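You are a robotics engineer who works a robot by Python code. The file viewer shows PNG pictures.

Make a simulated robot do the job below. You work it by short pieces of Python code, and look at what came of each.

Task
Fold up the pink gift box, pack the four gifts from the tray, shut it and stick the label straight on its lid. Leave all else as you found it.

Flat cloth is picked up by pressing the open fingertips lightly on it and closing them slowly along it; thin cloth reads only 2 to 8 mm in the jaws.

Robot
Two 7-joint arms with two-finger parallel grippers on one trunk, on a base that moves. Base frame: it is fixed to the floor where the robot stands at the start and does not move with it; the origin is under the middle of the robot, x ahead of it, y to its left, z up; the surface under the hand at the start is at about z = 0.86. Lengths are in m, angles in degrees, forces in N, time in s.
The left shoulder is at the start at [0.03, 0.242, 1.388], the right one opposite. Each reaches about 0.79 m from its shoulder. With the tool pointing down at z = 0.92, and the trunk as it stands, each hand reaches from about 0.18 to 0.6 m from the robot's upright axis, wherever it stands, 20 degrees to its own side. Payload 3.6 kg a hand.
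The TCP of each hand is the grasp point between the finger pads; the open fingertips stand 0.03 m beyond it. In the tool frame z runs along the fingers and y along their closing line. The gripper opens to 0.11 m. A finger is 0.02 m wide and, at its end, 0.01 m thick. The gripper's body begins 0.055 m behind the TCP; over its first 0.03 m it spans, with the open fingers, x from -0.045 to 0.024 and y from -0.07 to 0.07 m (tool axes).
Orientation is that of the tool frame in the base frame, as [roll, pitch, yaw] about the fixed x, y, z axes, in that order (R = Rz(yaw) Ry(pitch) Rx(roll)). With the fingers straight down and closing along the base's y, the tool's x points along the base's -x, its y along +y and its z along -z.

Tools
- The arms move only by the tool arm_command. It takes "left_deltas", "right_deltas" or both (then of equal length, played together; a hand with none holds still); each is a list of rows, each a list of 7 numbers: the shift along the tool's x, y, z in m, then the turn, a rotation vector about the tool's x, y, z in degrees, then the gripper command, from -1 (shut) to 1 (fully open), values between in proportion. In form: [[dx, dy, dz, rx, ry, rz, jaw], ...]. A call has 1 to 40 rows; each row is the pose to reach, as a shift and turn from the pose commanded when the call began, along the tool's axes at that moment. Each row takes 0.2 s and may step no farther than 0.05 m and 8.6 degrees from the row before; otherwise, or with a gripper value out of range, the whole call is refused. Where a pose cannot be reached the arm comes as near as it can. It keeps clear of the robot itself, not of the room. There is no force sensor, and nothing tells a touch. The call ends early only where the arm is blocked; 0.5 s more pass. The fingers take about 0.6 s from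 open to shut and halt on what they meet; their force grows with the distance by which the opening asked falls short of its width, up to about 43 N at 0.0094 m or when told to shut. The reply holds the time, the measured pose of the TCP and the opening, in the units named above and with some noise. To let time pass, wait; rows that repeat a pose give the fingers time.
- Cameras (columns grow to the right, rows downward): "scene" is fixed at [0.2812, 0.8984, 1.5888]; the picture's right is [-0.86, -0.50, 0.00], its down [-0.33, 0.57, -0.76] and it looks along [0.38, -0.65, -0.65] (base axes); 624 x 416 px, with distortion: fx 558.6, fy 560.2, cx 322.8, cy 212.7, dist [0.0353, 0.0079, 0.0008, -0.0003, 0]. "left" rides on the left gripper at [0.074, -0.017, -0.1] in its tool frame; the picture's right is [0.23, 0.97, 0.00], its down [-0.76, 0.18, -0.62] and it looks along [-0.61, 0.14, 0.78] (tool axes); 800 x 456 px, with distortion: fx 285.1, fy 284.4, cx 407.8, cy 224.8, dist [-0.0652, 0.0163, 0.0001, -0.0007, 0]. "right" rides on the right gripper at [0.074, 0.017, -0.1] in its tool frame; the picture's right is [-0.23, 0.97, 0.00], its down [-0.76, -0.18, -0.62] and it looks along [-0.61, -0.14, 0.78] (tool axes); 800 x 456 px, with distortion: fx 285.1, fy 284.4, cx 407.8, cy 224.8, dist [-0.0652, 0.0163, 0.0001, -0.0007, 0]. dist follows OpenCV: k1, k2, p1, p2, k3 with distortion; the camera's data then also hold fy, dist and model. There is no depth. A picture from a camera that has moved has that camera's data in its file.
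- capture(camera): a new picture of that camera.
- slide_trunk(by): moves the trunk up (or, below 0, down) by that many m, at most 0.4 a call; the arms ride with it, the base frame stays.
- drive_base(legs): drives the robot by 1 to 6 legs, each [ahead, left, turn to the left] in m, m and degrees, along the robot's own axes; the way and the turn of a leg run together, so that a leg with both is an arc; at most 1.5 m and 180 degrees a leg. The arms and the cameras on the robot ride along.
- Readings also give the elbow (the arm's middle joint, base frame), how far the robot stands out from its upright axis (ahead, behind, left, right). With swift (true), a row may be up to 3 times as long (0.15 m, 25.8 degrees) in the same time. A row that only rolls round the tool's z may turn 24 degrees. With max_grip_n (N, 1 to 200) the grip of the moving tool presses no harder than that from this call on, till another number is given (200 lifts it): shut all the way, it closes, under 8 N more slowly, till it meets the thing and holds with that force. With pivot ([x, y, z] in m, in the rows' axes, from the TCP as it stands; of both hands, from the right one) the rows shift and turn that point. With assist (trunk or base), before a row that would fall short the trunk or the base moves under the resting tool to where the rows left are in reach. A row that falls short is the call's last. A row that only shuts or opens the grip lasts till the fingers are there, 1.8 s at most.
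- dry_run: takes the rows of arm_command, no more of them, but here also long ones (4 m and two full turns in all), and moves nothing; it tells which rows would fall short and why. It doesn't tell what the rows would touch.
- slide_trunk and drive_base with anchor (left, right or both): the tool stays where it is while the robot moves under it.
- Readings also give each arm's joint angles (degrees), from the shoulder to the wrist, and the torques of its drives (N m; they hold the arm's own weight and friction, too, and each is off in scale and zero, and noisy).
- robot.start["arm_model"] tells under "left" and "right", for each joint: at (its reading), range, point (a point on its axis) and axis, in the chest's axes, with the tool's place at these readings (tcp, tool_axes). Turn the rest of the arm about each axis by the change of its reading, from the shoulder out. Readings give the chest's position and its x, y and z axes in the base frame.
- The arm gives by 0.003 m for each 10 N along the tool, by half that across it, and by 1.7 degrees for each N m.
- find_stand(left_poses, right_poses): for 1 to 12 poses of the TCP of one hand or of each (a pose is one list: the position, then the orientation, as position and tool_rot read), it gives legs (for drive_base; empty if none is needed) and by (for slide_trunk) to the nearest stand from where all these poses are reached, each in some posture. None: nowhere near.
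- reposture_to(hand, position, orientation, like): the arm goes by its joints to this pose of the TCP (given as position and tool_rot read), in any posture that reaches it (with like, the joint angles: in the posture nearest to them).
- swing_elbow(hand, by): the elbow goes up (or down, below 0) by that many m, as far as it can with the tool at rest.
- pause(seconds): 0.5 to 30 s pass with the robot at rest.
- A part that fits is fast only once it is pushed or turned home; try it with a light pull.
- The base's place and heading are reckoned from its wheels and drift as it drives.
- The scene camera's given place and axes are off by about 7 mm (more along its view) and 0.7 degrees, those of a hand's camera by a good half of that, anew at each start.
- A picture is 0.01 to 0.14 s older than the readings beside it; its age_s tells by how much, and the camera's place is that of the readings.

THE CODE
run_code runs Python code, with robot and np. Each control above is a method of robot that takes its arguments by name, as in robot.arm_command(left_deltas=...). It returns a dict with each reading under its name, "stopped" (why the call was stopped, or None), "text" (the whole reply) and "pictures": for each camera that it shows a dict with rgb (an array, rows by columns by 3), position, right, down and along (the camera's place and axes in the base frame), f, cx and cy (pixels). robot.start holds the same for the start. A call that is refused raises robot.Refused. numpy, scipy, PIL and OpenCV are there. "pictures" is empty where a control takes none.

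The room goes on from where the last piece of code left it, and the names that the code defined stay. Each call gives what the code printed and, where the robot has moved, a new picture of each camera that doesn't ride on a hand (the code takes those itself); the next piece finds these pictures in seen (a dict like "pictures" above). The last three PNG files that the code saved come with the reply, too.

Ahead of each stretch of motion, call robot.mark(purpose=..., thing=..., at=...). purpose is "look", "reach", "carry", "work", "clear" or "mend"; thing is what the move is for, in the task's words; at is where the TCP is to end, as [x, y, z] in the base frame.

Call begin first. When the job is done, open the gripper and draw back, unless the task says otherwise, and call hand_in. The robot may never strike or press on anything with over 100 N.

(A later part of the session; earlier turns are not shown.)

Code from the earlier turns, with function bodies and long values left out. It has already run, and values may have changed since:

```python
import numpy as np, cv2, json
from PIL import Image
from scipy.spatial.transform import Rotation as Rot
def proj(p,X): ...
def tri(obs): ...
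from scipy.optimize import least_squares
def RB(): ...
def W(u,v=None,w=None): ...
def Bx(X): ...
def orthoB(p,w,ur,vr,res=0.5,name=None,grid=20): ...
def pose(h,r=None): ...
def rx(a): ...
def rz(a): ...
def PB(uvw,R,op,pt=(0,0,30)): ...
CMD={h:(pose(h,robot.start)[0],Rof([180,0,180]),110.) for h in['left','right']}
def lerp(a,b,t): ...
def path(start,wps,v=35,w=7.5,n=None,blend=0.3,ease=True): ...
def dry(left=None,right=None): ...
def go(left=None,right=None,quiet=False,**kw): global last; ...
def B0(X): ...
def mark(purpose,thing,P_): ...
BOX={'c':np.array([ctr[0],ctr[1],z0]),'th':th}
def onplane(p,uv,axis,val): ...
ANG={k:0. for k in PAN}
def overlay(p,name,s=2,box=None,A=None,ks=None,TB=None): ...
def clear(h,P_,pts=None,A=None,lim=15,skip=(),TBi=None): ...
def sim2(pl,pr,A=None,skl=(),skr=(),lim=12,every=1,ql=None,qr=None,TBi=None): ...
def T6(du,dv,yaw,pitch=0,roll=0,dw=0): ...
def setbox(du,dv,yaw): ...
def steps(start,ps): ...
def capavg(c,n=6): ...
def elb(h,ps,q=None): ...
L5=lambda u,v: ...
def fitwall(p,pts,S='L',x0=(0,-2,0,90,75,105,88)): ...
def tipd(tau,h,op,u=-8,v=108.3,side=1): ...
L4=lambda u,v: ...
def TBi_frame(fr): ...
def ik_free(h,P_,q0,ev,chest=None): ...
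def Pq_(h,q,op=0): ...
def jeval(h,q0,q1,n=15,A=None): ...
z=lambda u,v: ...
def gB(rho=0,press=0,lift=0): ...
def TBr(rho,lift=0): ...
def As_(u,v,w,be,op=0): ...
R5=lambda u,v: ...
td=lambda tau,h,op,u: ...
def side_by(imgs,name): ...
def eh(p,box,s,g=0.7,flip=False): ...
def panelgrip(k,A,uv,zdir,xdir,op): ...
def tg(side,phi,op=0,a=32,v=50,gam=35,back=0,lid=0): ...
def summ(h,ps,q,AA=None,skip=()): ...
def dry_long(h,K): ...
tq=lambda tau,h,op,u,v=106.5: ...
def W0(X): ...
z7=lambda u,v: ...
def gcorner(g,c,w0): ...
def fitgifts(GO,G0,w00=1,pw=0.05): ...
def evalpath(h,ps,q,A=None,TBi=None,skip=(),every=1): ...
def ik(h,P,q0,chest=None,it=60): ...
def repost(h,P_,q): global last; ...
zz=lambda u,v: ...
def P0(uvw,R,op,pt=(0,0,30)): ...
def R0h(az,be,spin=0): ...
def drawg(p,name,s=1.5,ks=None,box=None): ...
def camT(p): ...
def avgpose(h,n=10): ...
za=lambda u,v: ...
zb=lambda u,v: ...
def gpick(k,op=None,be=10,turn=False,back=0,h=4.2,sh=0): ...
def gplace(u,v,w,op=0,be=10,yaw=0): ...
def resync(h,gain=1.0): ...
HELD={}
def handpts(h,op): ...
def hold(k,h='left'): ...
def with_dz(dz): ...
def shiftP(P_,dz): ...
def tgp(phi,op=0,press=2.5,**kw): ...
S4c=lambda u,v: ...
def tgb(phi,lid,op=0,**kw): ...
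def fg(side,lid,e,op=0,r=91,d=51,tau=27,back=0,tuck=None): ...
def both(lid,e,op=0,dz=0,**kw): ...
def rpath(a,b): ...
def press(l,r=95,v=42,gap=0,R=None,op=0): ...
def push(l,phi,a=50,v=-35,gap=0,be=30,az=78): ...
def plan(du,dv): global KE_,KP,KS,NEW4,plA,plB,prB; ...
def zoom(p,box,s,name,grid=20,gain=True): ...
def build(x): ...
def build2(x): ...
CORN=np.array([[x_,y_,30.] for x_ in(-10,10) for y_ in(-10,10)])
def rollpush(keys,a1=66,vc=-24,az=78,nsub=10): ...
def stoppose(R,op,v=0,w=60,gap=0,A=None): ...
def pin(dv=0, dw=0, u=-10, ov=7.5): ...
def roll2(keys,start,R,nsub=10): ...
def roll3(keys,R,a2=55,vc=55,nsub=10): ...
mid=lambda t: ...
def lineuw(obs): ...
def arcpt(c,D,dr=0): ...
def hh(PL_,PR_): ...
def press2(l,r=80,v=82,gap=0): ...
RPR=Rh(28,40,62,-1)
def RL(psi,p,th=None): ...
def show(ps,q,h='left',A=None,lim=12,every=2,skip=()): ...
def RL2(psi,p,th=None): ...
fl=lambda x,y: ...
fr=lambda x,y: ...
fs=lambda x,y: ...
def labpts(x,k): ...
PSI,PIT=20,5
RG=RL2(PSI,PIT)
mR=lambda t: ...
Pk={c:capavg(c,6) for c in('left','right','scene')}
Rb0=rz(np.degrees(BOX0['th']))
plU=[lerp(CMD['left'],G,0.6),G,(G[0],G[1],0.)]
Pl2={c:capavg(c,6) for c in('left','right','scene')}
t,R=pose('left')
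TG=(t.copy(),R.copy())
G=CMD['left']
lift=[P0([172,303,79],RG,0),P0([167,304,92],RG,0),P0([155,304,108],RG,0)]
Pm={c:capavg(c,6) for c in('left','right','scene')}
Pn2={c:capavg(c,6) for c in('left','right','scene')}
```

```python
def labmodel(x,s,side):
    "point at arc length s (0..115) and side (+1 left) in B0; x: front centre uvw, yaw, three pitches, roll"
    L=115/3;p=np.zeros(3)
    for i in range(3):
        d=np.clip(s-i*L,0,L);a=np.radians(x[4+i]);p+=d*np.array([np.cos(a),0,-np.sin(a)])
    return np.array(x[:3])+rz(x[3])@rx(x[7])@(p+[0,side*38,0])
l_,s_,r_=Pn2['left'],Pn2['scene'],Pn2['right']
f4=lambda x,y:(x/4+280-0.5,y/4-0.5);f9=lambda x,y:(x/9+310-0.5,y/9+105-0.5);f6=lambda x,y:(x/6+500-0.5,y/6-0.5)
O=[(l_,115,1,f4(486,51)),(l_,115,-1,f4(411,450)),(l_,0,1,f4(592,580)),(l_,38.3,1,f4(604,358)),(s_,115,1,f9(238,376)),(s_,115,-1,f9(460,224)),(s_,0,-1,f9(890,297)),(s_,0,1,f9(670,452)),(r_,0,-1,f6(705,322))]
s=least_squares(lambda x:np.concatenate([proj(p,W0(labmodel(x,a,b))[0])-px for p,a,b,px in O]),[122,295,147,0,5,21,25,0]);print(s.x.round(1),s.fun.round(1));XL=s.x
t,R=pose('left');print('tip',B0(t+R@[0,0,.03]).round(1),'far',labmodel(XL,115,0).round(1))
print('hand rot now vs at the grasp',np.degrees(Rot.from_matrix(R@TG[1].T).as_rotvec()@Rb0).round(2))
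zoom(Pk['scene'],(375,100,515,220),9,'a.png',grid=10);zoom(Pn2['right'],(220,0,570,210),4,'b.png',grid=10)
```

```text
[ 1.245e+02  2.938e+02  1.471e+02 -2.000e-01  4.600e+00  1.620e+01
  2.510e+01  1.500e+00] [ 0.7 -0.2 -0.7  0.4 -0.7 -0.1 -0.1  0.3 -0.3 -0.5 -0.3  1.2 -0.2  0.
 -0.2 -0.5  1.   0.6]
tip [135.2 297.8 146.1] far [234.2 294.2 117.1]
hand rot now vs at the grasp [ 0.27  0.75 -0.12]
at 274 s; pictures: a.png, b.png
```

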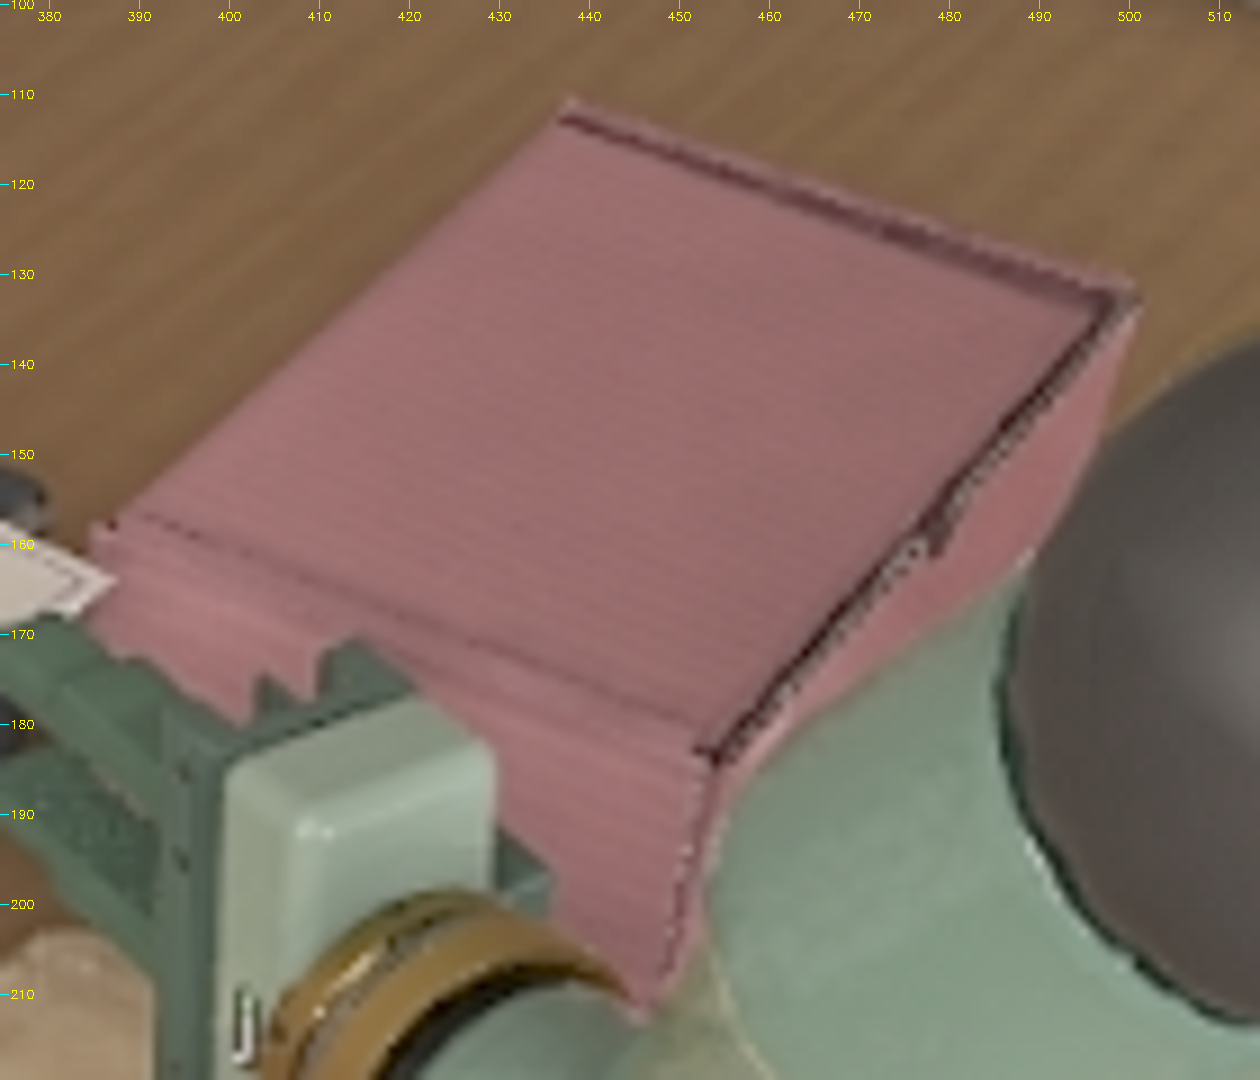

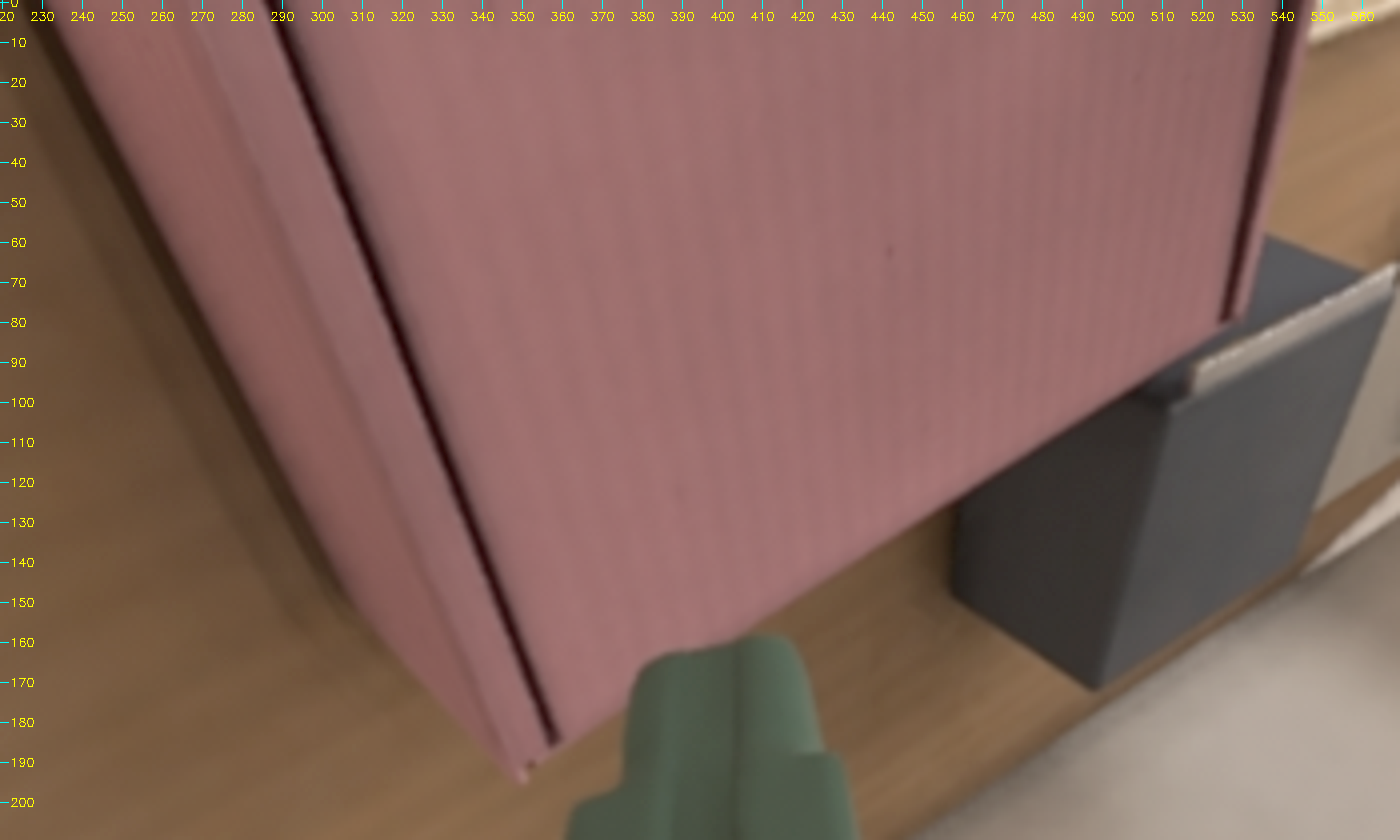

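```python
s_,r_=Pk['scene'],Pn2['right']
O=[(s_,(74,-114,77.5),(437.5,110.5)),(s_,(74,114,77.5),(384.6,158)),(s_,(-74.5,114,77),(454,184.6)),(s_,(-74.5,-114,77),(501,132.5)),(s_,(-73,114,-1),(446.5,213)),(r_,(74,-114,77.5),(350,195)),(r_,(74,114,77.5),(530,79))]
def fitbox(O,x0=(0,0,0,0)):
    s=least_squares(lambda x:np.concatenate([proj(p,W(T6(x[0],x[1],x[2],dw=x[3])(np.array([X],float))[0]))-px for p,X,px in O]),x0);print(s.x.round(2),s.fun.round(1));return s.x
x=fitbox(O);fitbox(O[:5])
for nm,pxs in(('right gap',[(286,0),(358,185)]),('left gap',[(539.5,0),(526,79)]),('back edge',[(358,187),(520,81.5)])):
    P_=onplane(r_,np.array(pxs,float),2,78);d=P_[1]-P_[0];print(nm,P_.tolist(),np.degrees(np.arctan2(d[1],d[0])).round(2))
setbox(x[0],x[1],x[2])
HELD['left']=np.array([(W0(labmodel(XL,a,b))[0]-t)@R*1000 for a in np.linspace(0,115,13) for b in np.linspace(-1,1,7)])
RP=RL2(PSI,PIT,BOX['th'])
hovL=PB([-41.5,-15.8,121],RP,0)
mR=lambda t:lerp((np.zeros(3),RG,0),(np.zeros(3),RP,0),t)[1]
plV=path(CMD['left'],[PB([-28,35,144],mR(0.8),0),hovL],v=30,w=7,blend=0.45)
hovR=PB([36,-62,136],RPR,0)
prV=path(CMD['right'],[hovR],n=len(plV))
print(steps(CMD['left'],plV).round(1).tolist());print(dry(plV,prV))
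sim2(plV,prV,A=ANG,lim=20);print([hh(a,b) for a,b in zip(plV,prV)][-3:])
```

```text
[ 0.35 -0.85 -0.28 -0.55] [-0.  -0.1  0.4  0.3  0.4  0.8  0.6 -1.   0.9  4.1  0.1  0.7  0.5  1.6]
[  8.91 -21.47  -0.7  -13.85] [ 0.2  0.2  1.2 -0.7 -0.7 -0.7 -0.6 -0.9 -0.   2. ]
right gap [[-59.2, -106.5, 78.0], [67.2, -106.0, 78.0]] 0.23
left gap [[-3.1, 96.0, 78.0], [68.0, 101.6, 78.0]] 4.5
back edge [[69.2, -106.6, 78.0], [66.5, 91.6, 78.0]] 90.78
BOX in B0 [109.2 133.3   0. ] 5.52
[[16.1, 0.5], [29.2, 0.9], [29.2, 0.9], [29.2, 0.9], [29.2, 0.8], [29.2, 0.8], [29.2, 0.6], [11.7, 0.2]]
every row is in reach
 0 |L [ 34 148 146] e0 dq2 m27j3 el532 {} |R [   8 -101  149] e0 dq1 m33j2 el-129 {} hh200
 1 |L [ 20 122 145] e0 dq4 m29j3 el519 {'body:F': 11, 'body:eFL': 12, 'body:oL': 10, 'body:bL': 14, 'body:iL': 17} |R [ 12 -95 147] e0 dq2 m32j2 el-124 {} hh167
 2 |L [  6  97 145] e0 dq3 m30j3 el504 {'body:F': 11, 'body:eFL': 14, 'body:oL': 12, 'body:bL': 16, 'body:iL': 18} |R [ 16 -89 145] e0 dq2 m31j2 el-120 {} hh135
 3 |L [ -8  72 144] e0 dq3 m32j3 el486 {'body:F': 13, 'body:eFL': 15, 'body:oL': 14, 'body:bL': 18} |R [ 21 -83 143] e0 dq2 m30j2 el-115 {} hh103
 4 |L [-20  46 142] e0 dq4 m34j3 el466 {} |R [ 25 -77 141] e0 dq2 m29j2 el-110 {} hh71
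 5 |L [-32  20 137] e0 dq4 m35j3 el441 {} |R [ 30 -70 139] e0 dq2 m29j2 el-105 {} hh42
 6 |L [-39  -6 126] e0 dq6 m30j2 el412 {'held:lid': 17} |R [ 34 -64 137] e0 dq2 m28j2 el-100 {} hh26
 7 |L [-42 -16 121] e0 dq3 m28j2 el400 {'held:B': 20, 'held:lid': 12} |R [ 36 -62 136] e0 dq1 m27j2 el-98 {} hh23
[(42, 'held', 'f+'), (26, 'held', 'f+'), (23, 'held', 'f-')]
at 274 s; pictures: scene
```

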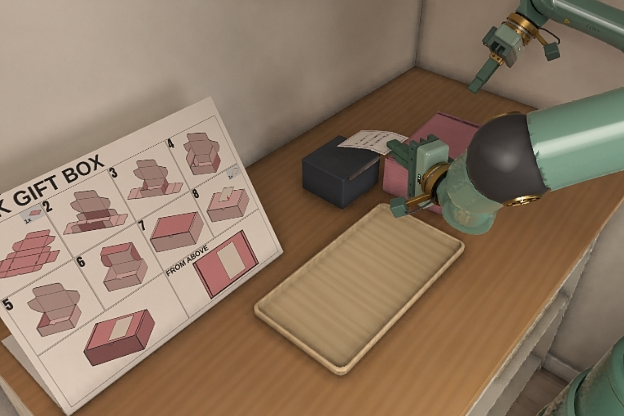

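```python
mark('carry','label',PB([-44,-16,93],RP,0))
go(plV,prV)
Po={c:capavg(c,8) for c in('left','right','scene')}
Image.fromarray(Po['left']['rgb']).resize((1440,821),Image.BICUBIC).save('a.png');zoom(Po['right'],(220,0,600,230),3.8,'b.png',grid=10);zoom(Po['scene'],(375,90,535,220),8,'c.png',grid=10)
```

```text
left: tip [-41.1 -16.4 121.1] err(mm,box) [ 0.4 -0.5  0. ] rot err [ 0.22 -0.29 -0.29] open 0.0/0.0 elbow0 [-185.  401.  308.]
   q [49.5, 4.7, -111.9, 70.1, -20.2, -84.3, 58.5] tq [11.01, -1.39, 5.65, 1.45, -0.7, -0.55, -0.24]
right: tip [ 36.2 -62.8 136.6] err(mm,box) [ 0.2 -0.7  0.7] rot err [-0.22  0.09 -0.04] open 0.0/0.0 elbow0 [-189.  -99.  303.]
   q [41.5, 4.5, -14.4, 57.6, 73.2, -89.3, 27.4] tq [13.96, -0.04, 1.86, 6.19, 0.48, 0.29, -0.02]
at 277 s; pictures: scene, a.png, b.png, c.png
```

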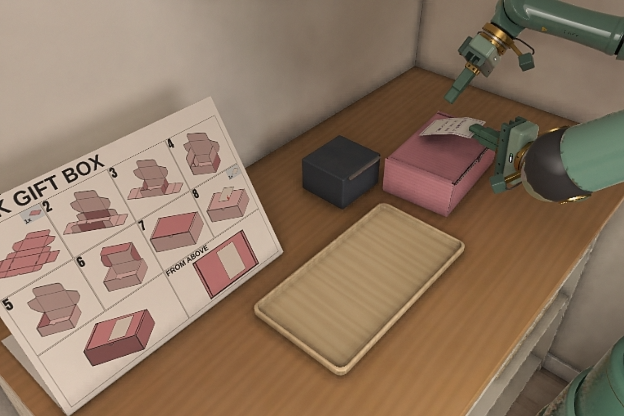

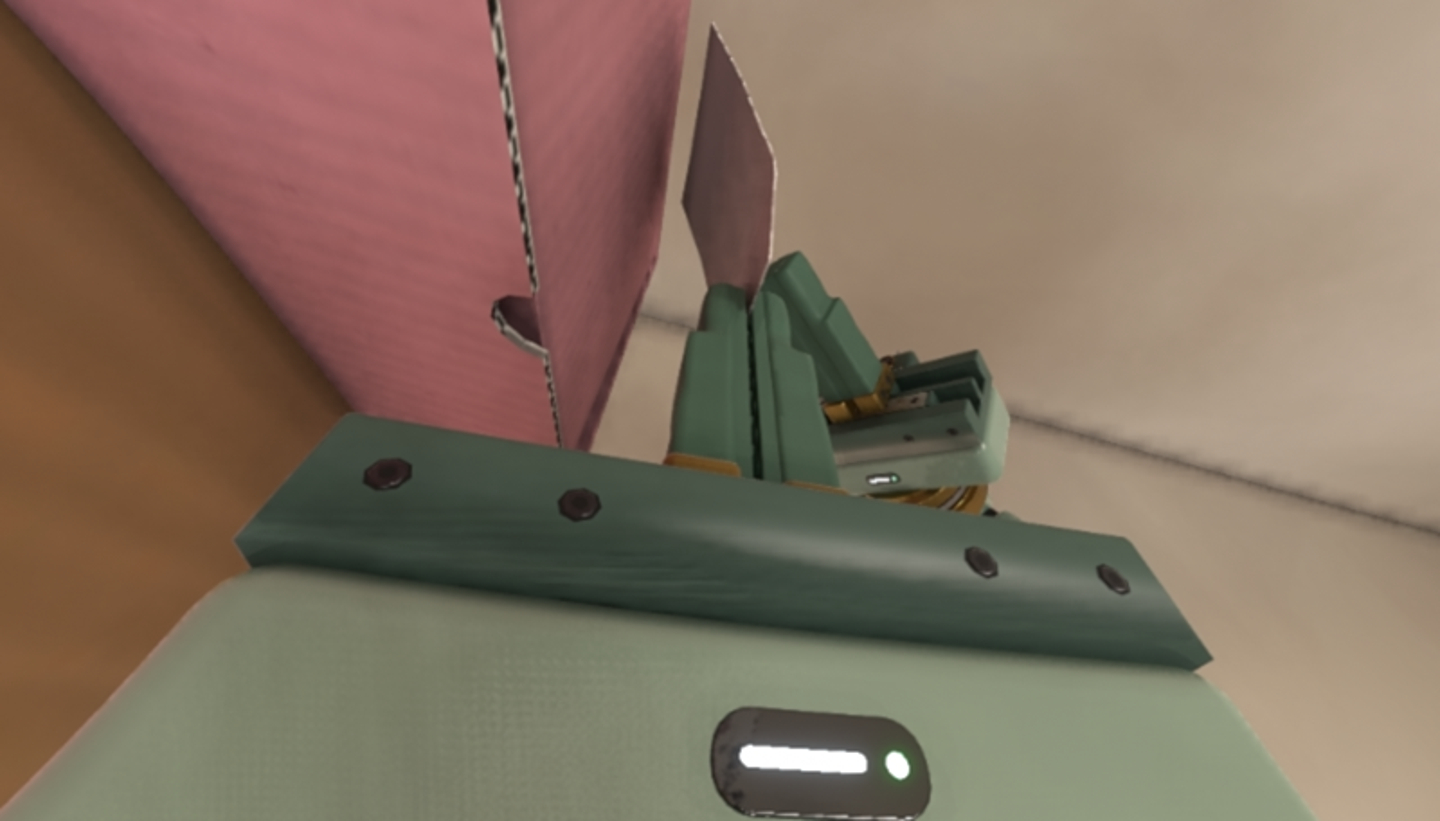

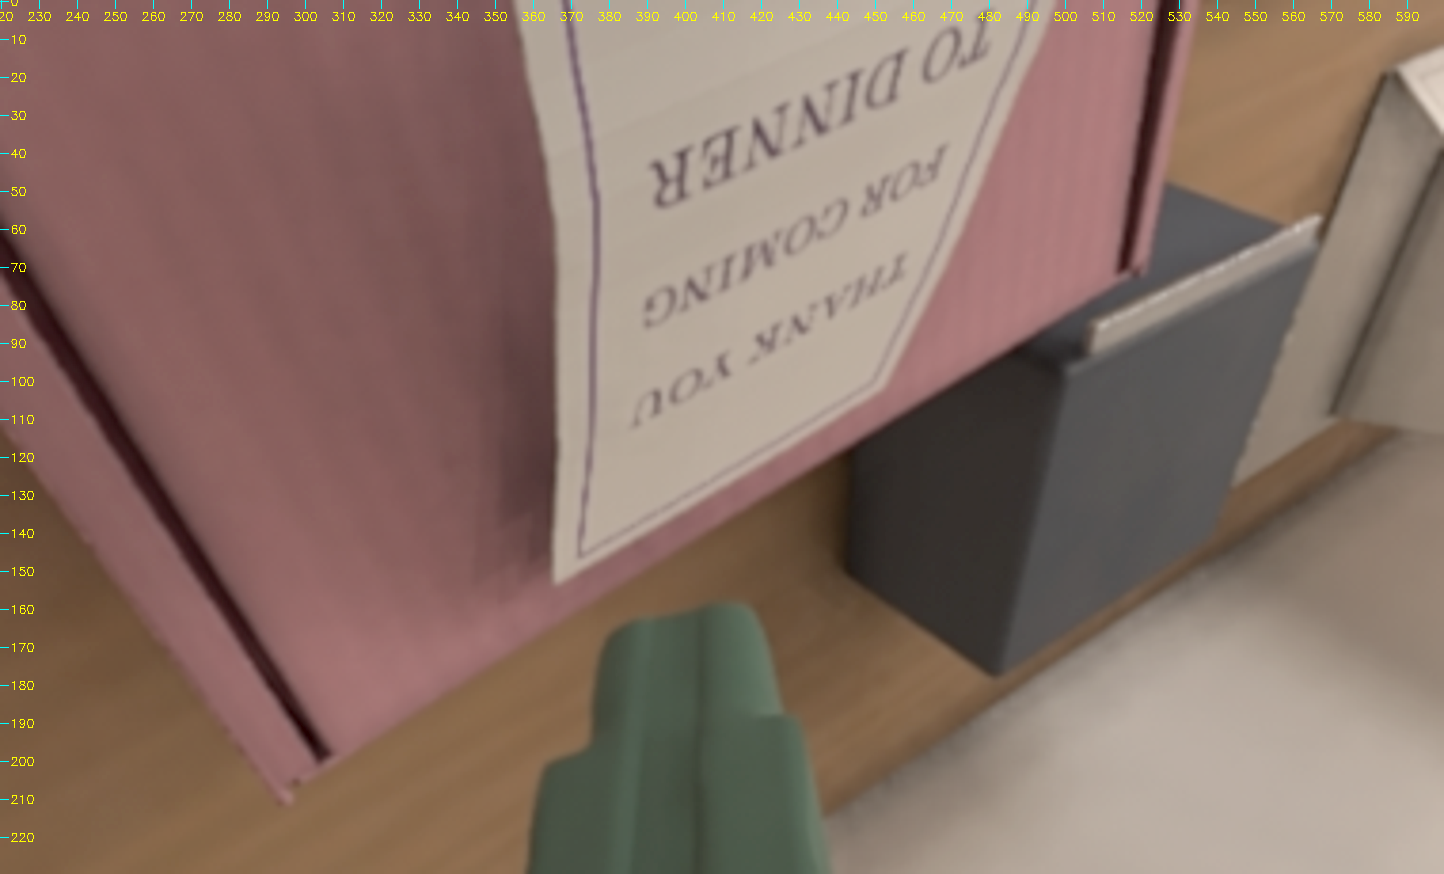

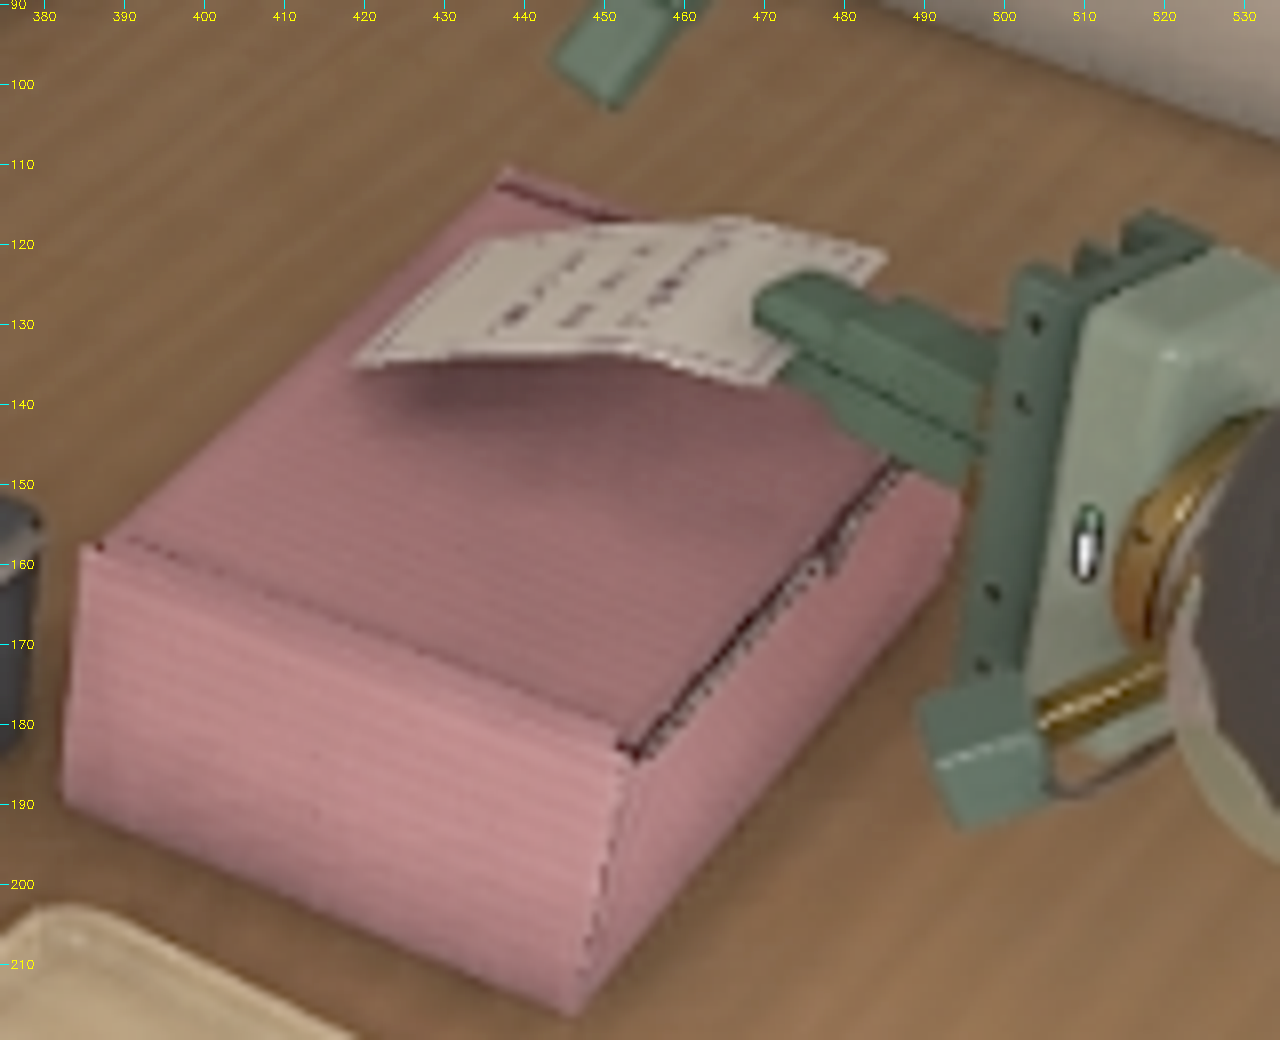

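```python
l_,r_,s_=Po['left'],Po['right'],Po['scene']
fl=lambda x,y:(x/1.8-0.5,y/1.8-0.5);fr=lambda x,y:(x/3.8+220-0.5,y/3.8-0.5);fs=lambda x,y:(x/8+375-0.5,y/8+90-0.5)
PT={'lab far L':[(l_,fl(713,22)),(r_,fr(882,392)),(s_,fs(353,365))],'lab far R':[(l_,fl(682,203)),(r_,fr(555,585)),(s_,fs(484,238))],
    'lab front L':[(l_,fl(771,260)),(s_,fs(766,387))],
    'box back R':[(l_,fl(657,262)),(r_,fr(287,806)),(s_,fs(508,166))],'box back L':[(r_,fr(1147,272)),(s_,fs(80,545))],
    'notch L':[(l_,fl(535,292)),(s_,fs(812,568))],'notch R':[(l_,fl(547,352)),(s_,fs(852,522))]}
XX={}
for k,o in PT.items():
    X,e=tri(o);XX[k]=Bx(X);print(k,Bx(X).round(1),e)
ang=lambda a,b:np.degrees(np.arctan2(-(XX[a]-XX[b])[0],(XX[a]-XX[b])[1])).round(2)
print('far edge yaw',ang('lab far L','lab far R'),'box back yaw',ang('box back L','box back R'))
d=XX['lab far L']-XX['lab front L'];print('left edge yaw',np.degrees(np.arctan2(d[1],d[0])).round(2))
# same-camera comparison of the two far edges
for nm,pxs,w in(('label',[fr(555,585),fr(882,392)],(XX['lab far L'][2]+XX['lab far R'][2])/2),('box',[fr(335,757),fr(1115,281)],XX['box back R'][2])):
    P_=onplane(r_,np.array(pxs),2,w);d=P_[1]-P_[0];print(nm,P_.tolist(),np.degrees(np.arctan2(-d[0],d[1])).round(2))
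print('front R on its height',onplane(s_,np.array([fs(890,256)]),2,XX['lab front L'][2]))
print('F top',onplane(l_,np.array([fl(495,2),fl(533,285),fl(559,440)]),0,-74.4))
print('back edge',onplane(l_,np.array([fl(690,2),fl(660,245)]),0,72))
```

```text
lab far L [53.3 18.  89. ] [array([-2.2,  2.1]), array([ 1.8, -0.5]), array([-0.4, -0.2])]
lab far R [ 53.6 -57.1  88.8] [array([-1. ,  1.5]), array([1.8, 0.6]), array([-0.2,  0.1])]
lab front L [-54.9  20.2 123.1] [array([0.3, 0.9]), array([-0.2,  0.1])]
box back R [  72.7 -113.6   78.3] [array([-0.2,  0. ]), array([ 0.2, -0.2]), array([-0. , -0.1])]
box back L [ 74.1 114.7  77.9] [array([0.4, 1.3]), array([0.4, 0.5])]
notch L [-74.9  15.6  77.7] [array([-2.4, -3.4]), array([ 0.5, -0.5])]
notch R [-75.5  -4.5  79.2] [array([-0.3, -0.6]), array([ 0.1, -0.1])]
far edge yaw 0.3 box back yaw -0.33
left edge yaw -1.18
label [[52.3, -58.2, 88.9], [52.9, 16.3, 88.9]] -0.46
box [[69.1, -102.5, 78.3], [69.3, 100.7, 78.3]] -0.06
front R on its height [[-55.2 -54.  123.1]]
F top [[-74.4  64.6  78.6]
 [-74.4  15.5  78. ]
 [-74.4 -52.9  78.1]]
back edge [[  72.    16.2   78.7]
 [  72.  -100.    79.1]]
at 277 s; pictures: none, as the robot has not moved
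```

```python
RP2=RB()@rz(0.35)@RB().T@RP
plW=[PB([u_,-16.2,w_],RP2,0) for u_,w_ in((-38.5,117.5),(-37.5,112),(-39,106),(-41,100),(-42.3,95.5),(-42.6,94))]
ANG.update(lid=91.4,B=90)
def lidw(u): return 78.7-(72-u)*0.026
def dab(u,v,d,R=RPR):
    "right fingertips' lowest corner d mm above (below 0: into) the lid at u,v"
    i=((CORN-[0,0,30])@R.T)[:,2].argmin();ax=(RB().T@R)[:,2];lat=-ax[:2]/np.linalg.norm(ax[:2])*max(0,-d-1)*0.3
    return PB([u+lat[0],v+lat[1],lidw(u)+d],R,0,pt=CORN[i])
prW=path(CMD['right'],[dab(40,-22,22)],n=6)
print([hh(a,b) for a,b in zip(plW,prW)],hh(plW[-1],dab(40,-22,-5)),hh(plW[-1],dab(20,-22,-5)));print(dry(plW,prW))
HELD.pop('left')
print(clear('left',plW[-1],None,ANG,10))
go(plW,prW)
Pp={c:capavg(c,8) for c in('left','right','scene')}
zoom(Pp['left'],(280,0,520,270),4,'a.png',grid=10);zoom(Pp['right'],(150,0,560,260),3.6,'b.png',grid=10);zoom(Pp['scene'],(375,90,535,220),8,'c.png',grid=10)
```

```text
[(21, 'held', 'f-'), (21, 'held', 'f-'), (22, 'held', 'f-'), (25, 'held', 'f-'), (26, 'held', 'f-'), (25, 'held', 'f-')] (3, 'held', 'f-') (2, 'held', 'f+')
every row is in reach
{'f-:F': 6, 'f-:lid': 6, 'f-:tuck': 8}
left: tip [-42.9 -16.6  93.3] err(mm,box) [-0.3 -0.4 -0.8] rot err [ 0.03 -0.22 -0.04] open 0.0/0.0 elbow0 [-199.  382.  295.]
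   q [46.5, 1.6, -112.7, 61.6, -23.2, -82.3, 62.2] tq [10.19, -2.29, 4.69, 0.88, -0.77, -0.65, -0.15]
right: tip [ 50.3 -15.2 109.3] err(mm,box) [ 1.9 -0.4  0.9] rot err [-0.22  0.09 -0.04] open 0.0/0.0 elbow0 [-176.  -67.  318.]
   q [45.3, -1.4, -16.7, 44.7, 67.6, -78.4, 20.8] tq [14.38, -1.08, 1.47, 5.91, 0.48, 0.31, -0.01]
at 278 s; pictures: scene, a.png, b.png, c.png
```

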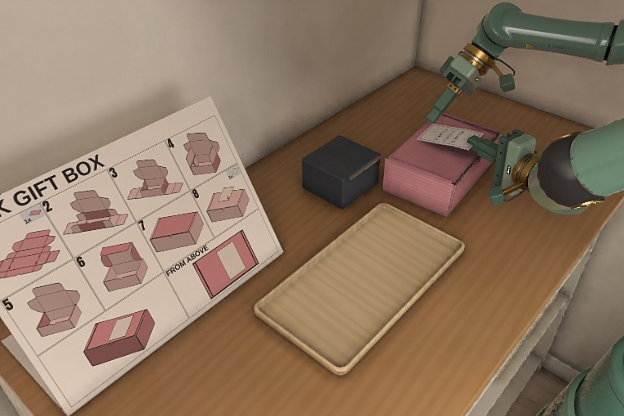

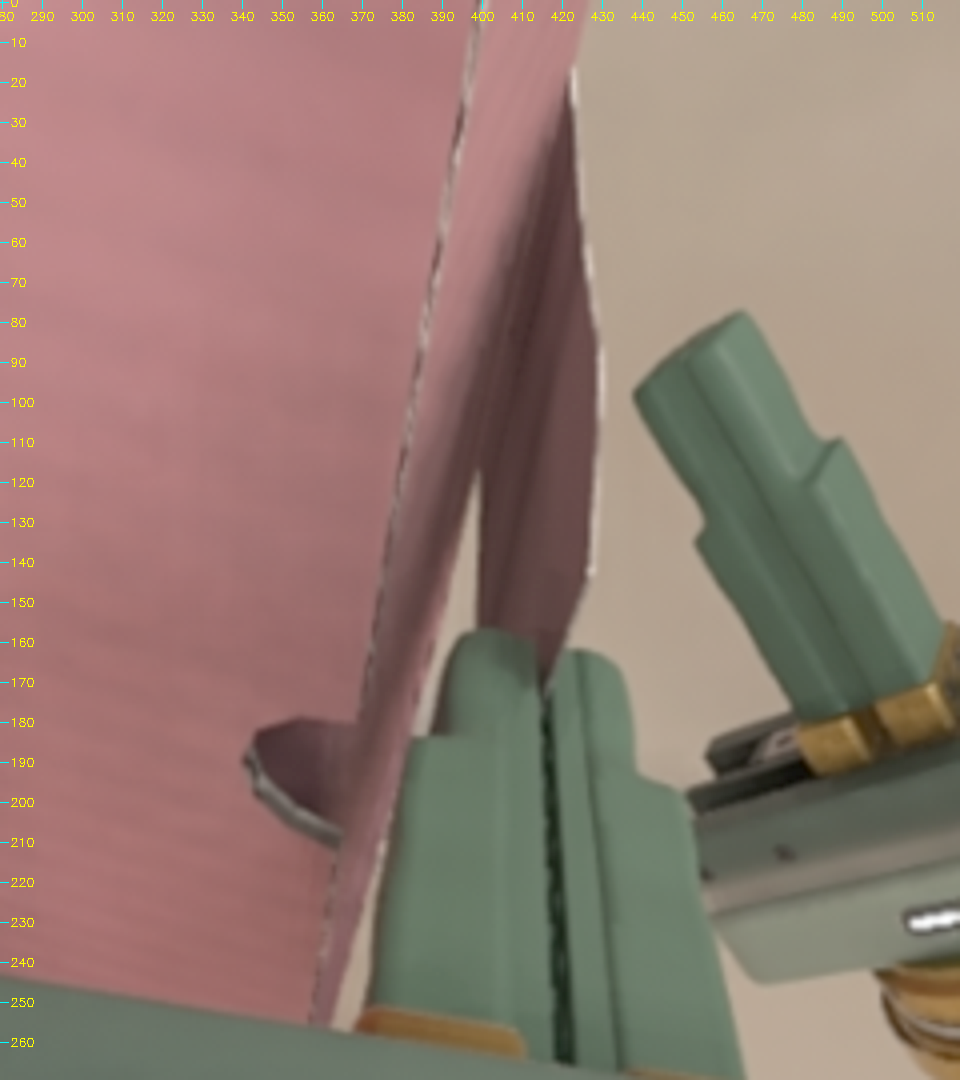

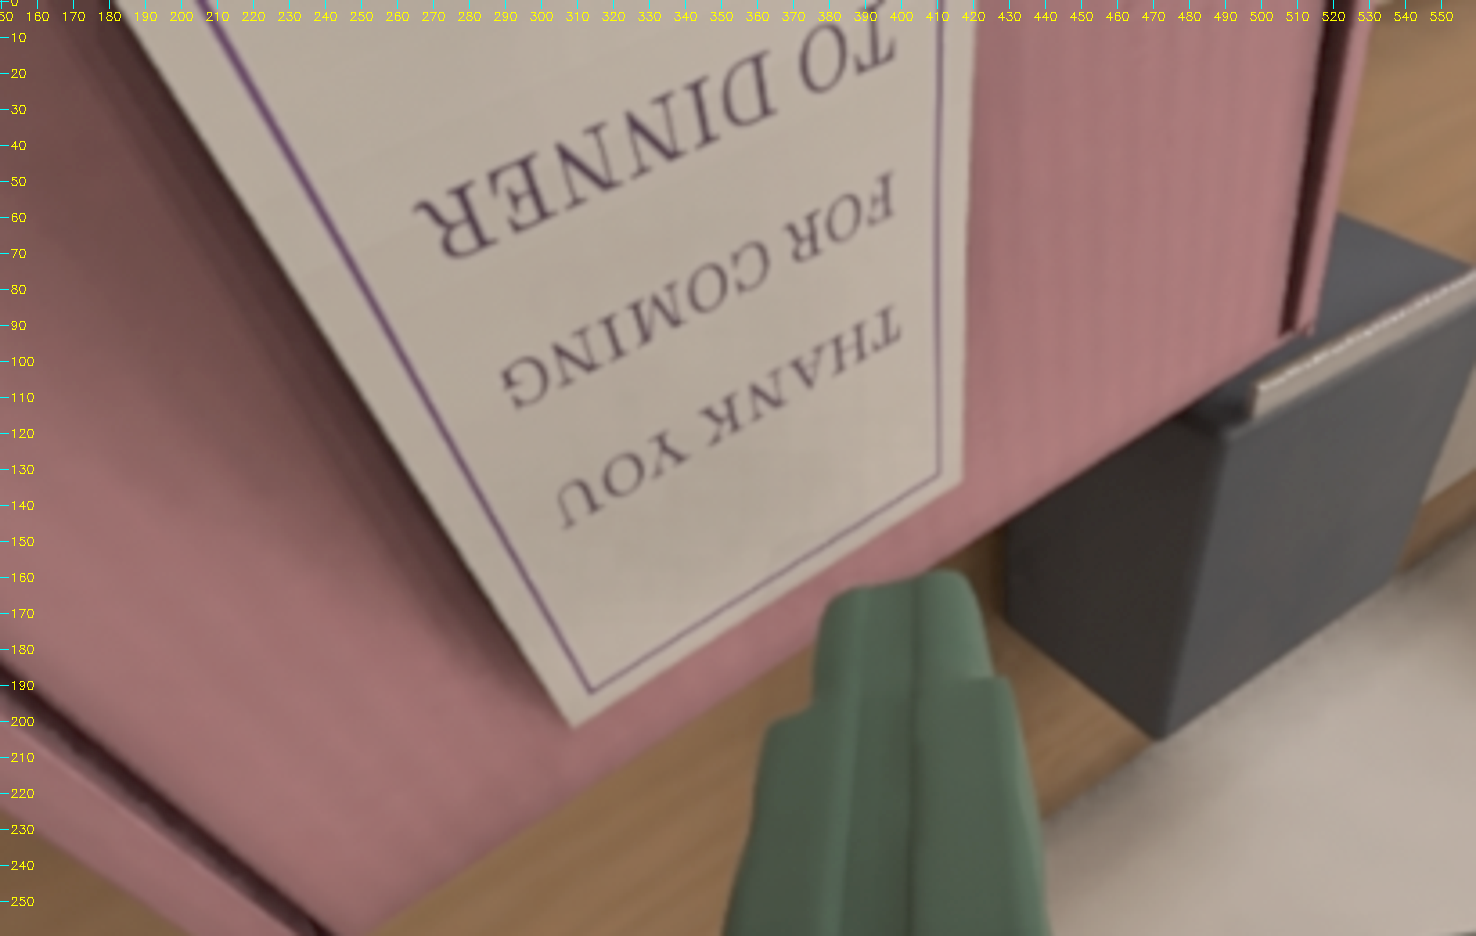

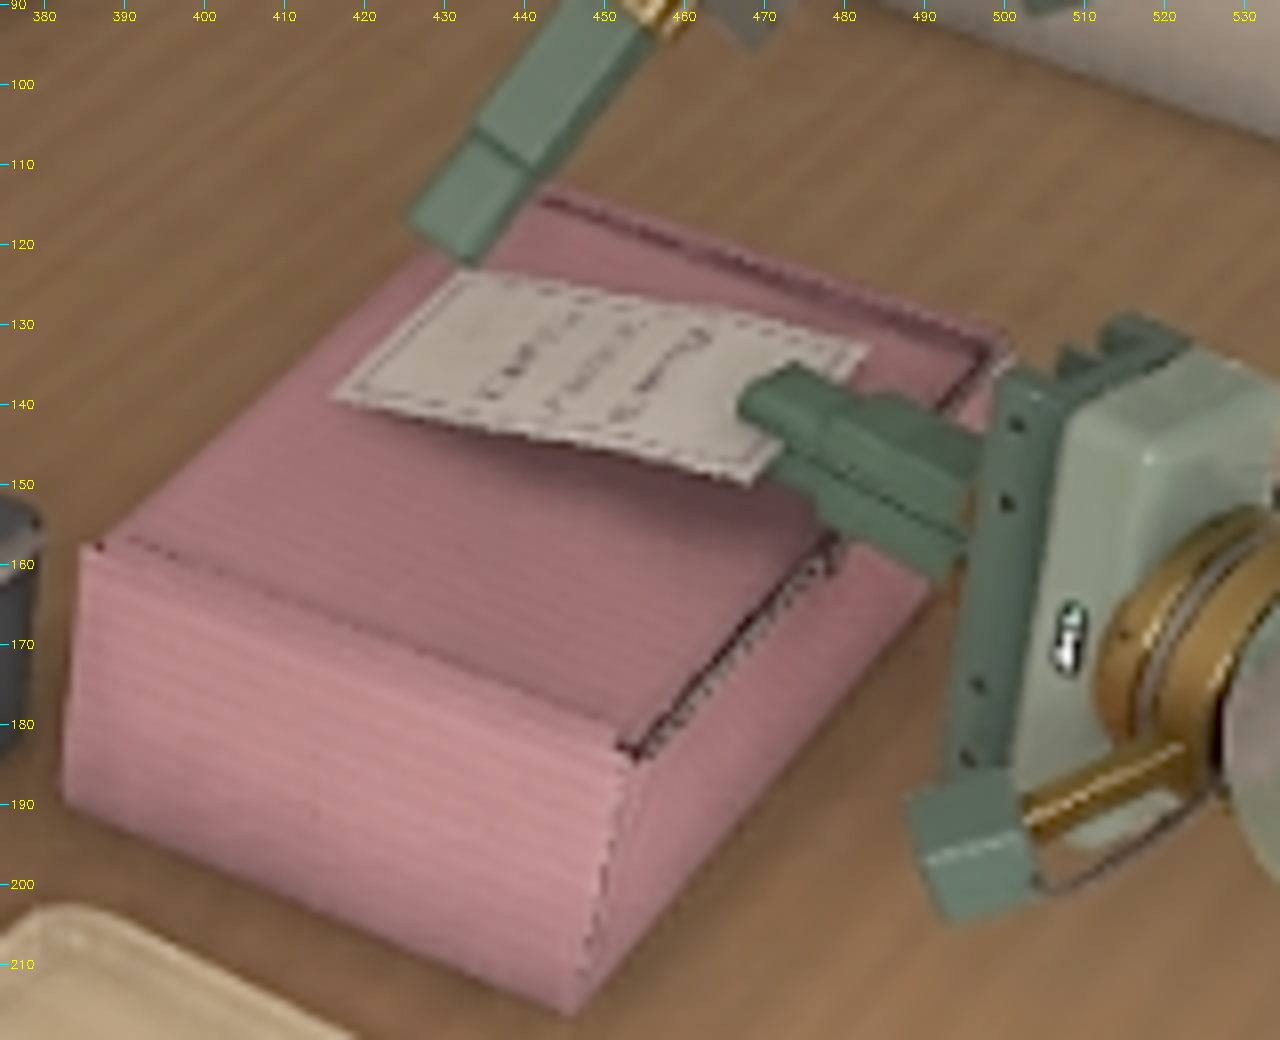

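```python
l_,r_,s_=Pp['left'],Pp['right'],Pp['scene']
fr=lambda x,y:(x/3.6+150-0.5,y/3.6-0.5)
for nm,pxs,w in(('label',[fr(573,731),fr(964,483)],78.9),('box',[fr(372,934),fr(1275,339)],78.3),('gaps',[fr(328,934),fr(1293,330)],78.3)):
    P_=onplane(r_,np.array(pxs),2,w);d=P_[1]-P_[0];print(nm,P_.tolist(),np.degrees(np.arctan2(-d[0],d[1])).round(2))
print('scene far',onplane(s_,np.array([fs(329,399),fs(459,267)]),2,78.9),'front',onplane(s_,np.array([fs(748,485),fs(871,344)]),2,94.8))
print('scene box',onplane(s_,np.array([fs(80,545),fs(630,765),fs(1015,353)]),2,78))
overlay(Pp['right'],None)
im=orthoB(r_,78.6,(-20,90),(-125,125),res=0.2,grid=20);Image.fromarray(im).save('a.png')
```

```text
label [[59.0, -56.8, 78.9], [58.2, 19.1, 78.9]] 0.6
box [[72.5, -97.9, 78.3], [69.4, 101.1, 78.3]] 0.89
gaps [[67.3, -101.9, 78.3], [69.9, 106.8, 78.3]] -0.71
scene far [[ 56.2  21.2  78.9]
 [ 58.6 -56.3  78.9]] front [[-55.3  18.8  94.8]
 [-54.  -58.6  94.8]]
scene box [[  75.4  113.8   78. ]
 [ -73.1  116.5   78. ]
 [ -78.  -103.2   78. ]]
at 278 s; pictures: a.png
```

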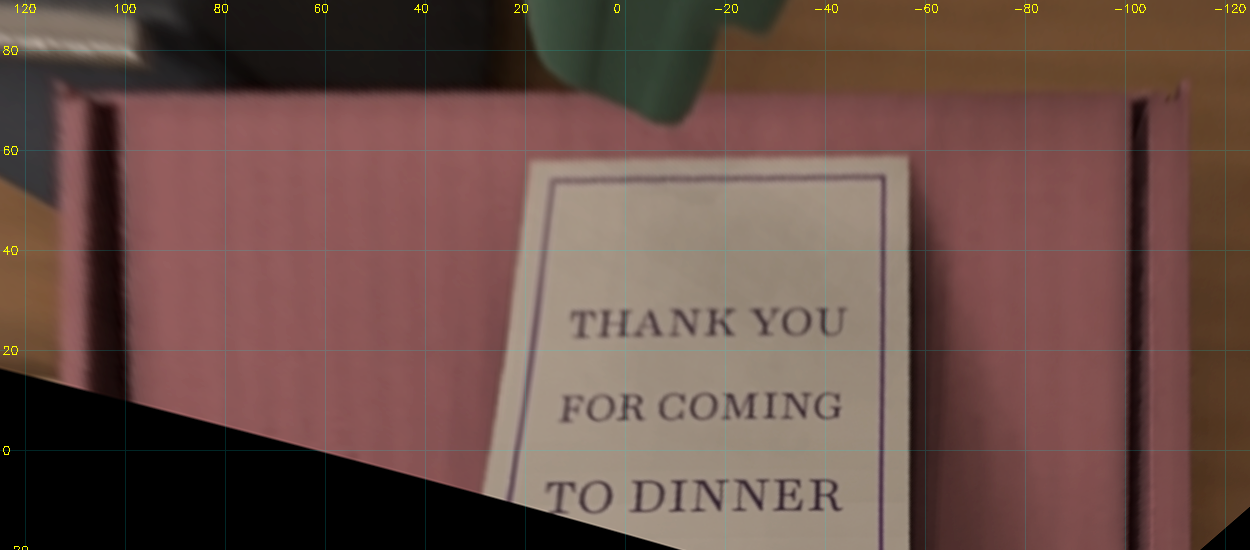

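```python
c_=W(58.5,-19,79);Rz_=rz(-0.6);Lc=(c_+Rz_@(CMD['left'][0]-c_),Rz_@CMD['left'][1],0.)
prX=[dab(41,-21,11),dab(41,-21,2),dab(41,-21,-3),dab(41,-21,-6)]
mark('work','label (press it on the lid)',prX[-1])
go([Lc]*4,prX)
Pq2={c:capavg(c,8) for c in('left','right','scene')}
zoom(Pq2['left'],(280,0,520,270),4,'a.png',grid=10);orthoB(Pq2['right'],78.6,(-20,90),(-125,125),res=0.2,grid=20,name='b.png');zoom(Pq2['scene'],(375,90,535,220),8,'c.png',grid=10)
```

```text
left: tip [-41.9 -15.7  94.3] err(mm,box) [ 0.7 -0.6  0.3] rot err [ 0.1  -0.04  0.15] open 0.0/0.0 elbow0 [-197.  385.  296.]
   q [46.8, 1.9, -113.0, 61.9, -23.5, -81.7, 62.4] tq [10.7, -3.0, 4.18, 2.11, -0.91, -0.84, -0.24]
right: tip [ 49.3 -14.2  84. ] err(mm,box) [0.6 0.7 3.3] rot err [0.16 0.05 0.18] open 0.0/0.0 elbow0 [-168.  -60.  327.]
   q [47.4, -2.7, -16.1, 35.2, 67.6, -72.2, 12.9] tq [12.22, 0.09, 1.06, 3.25, -0.61, 0.22, -0.11]
at 279 s; pictures: scene, a.png, b.png, c.png
```

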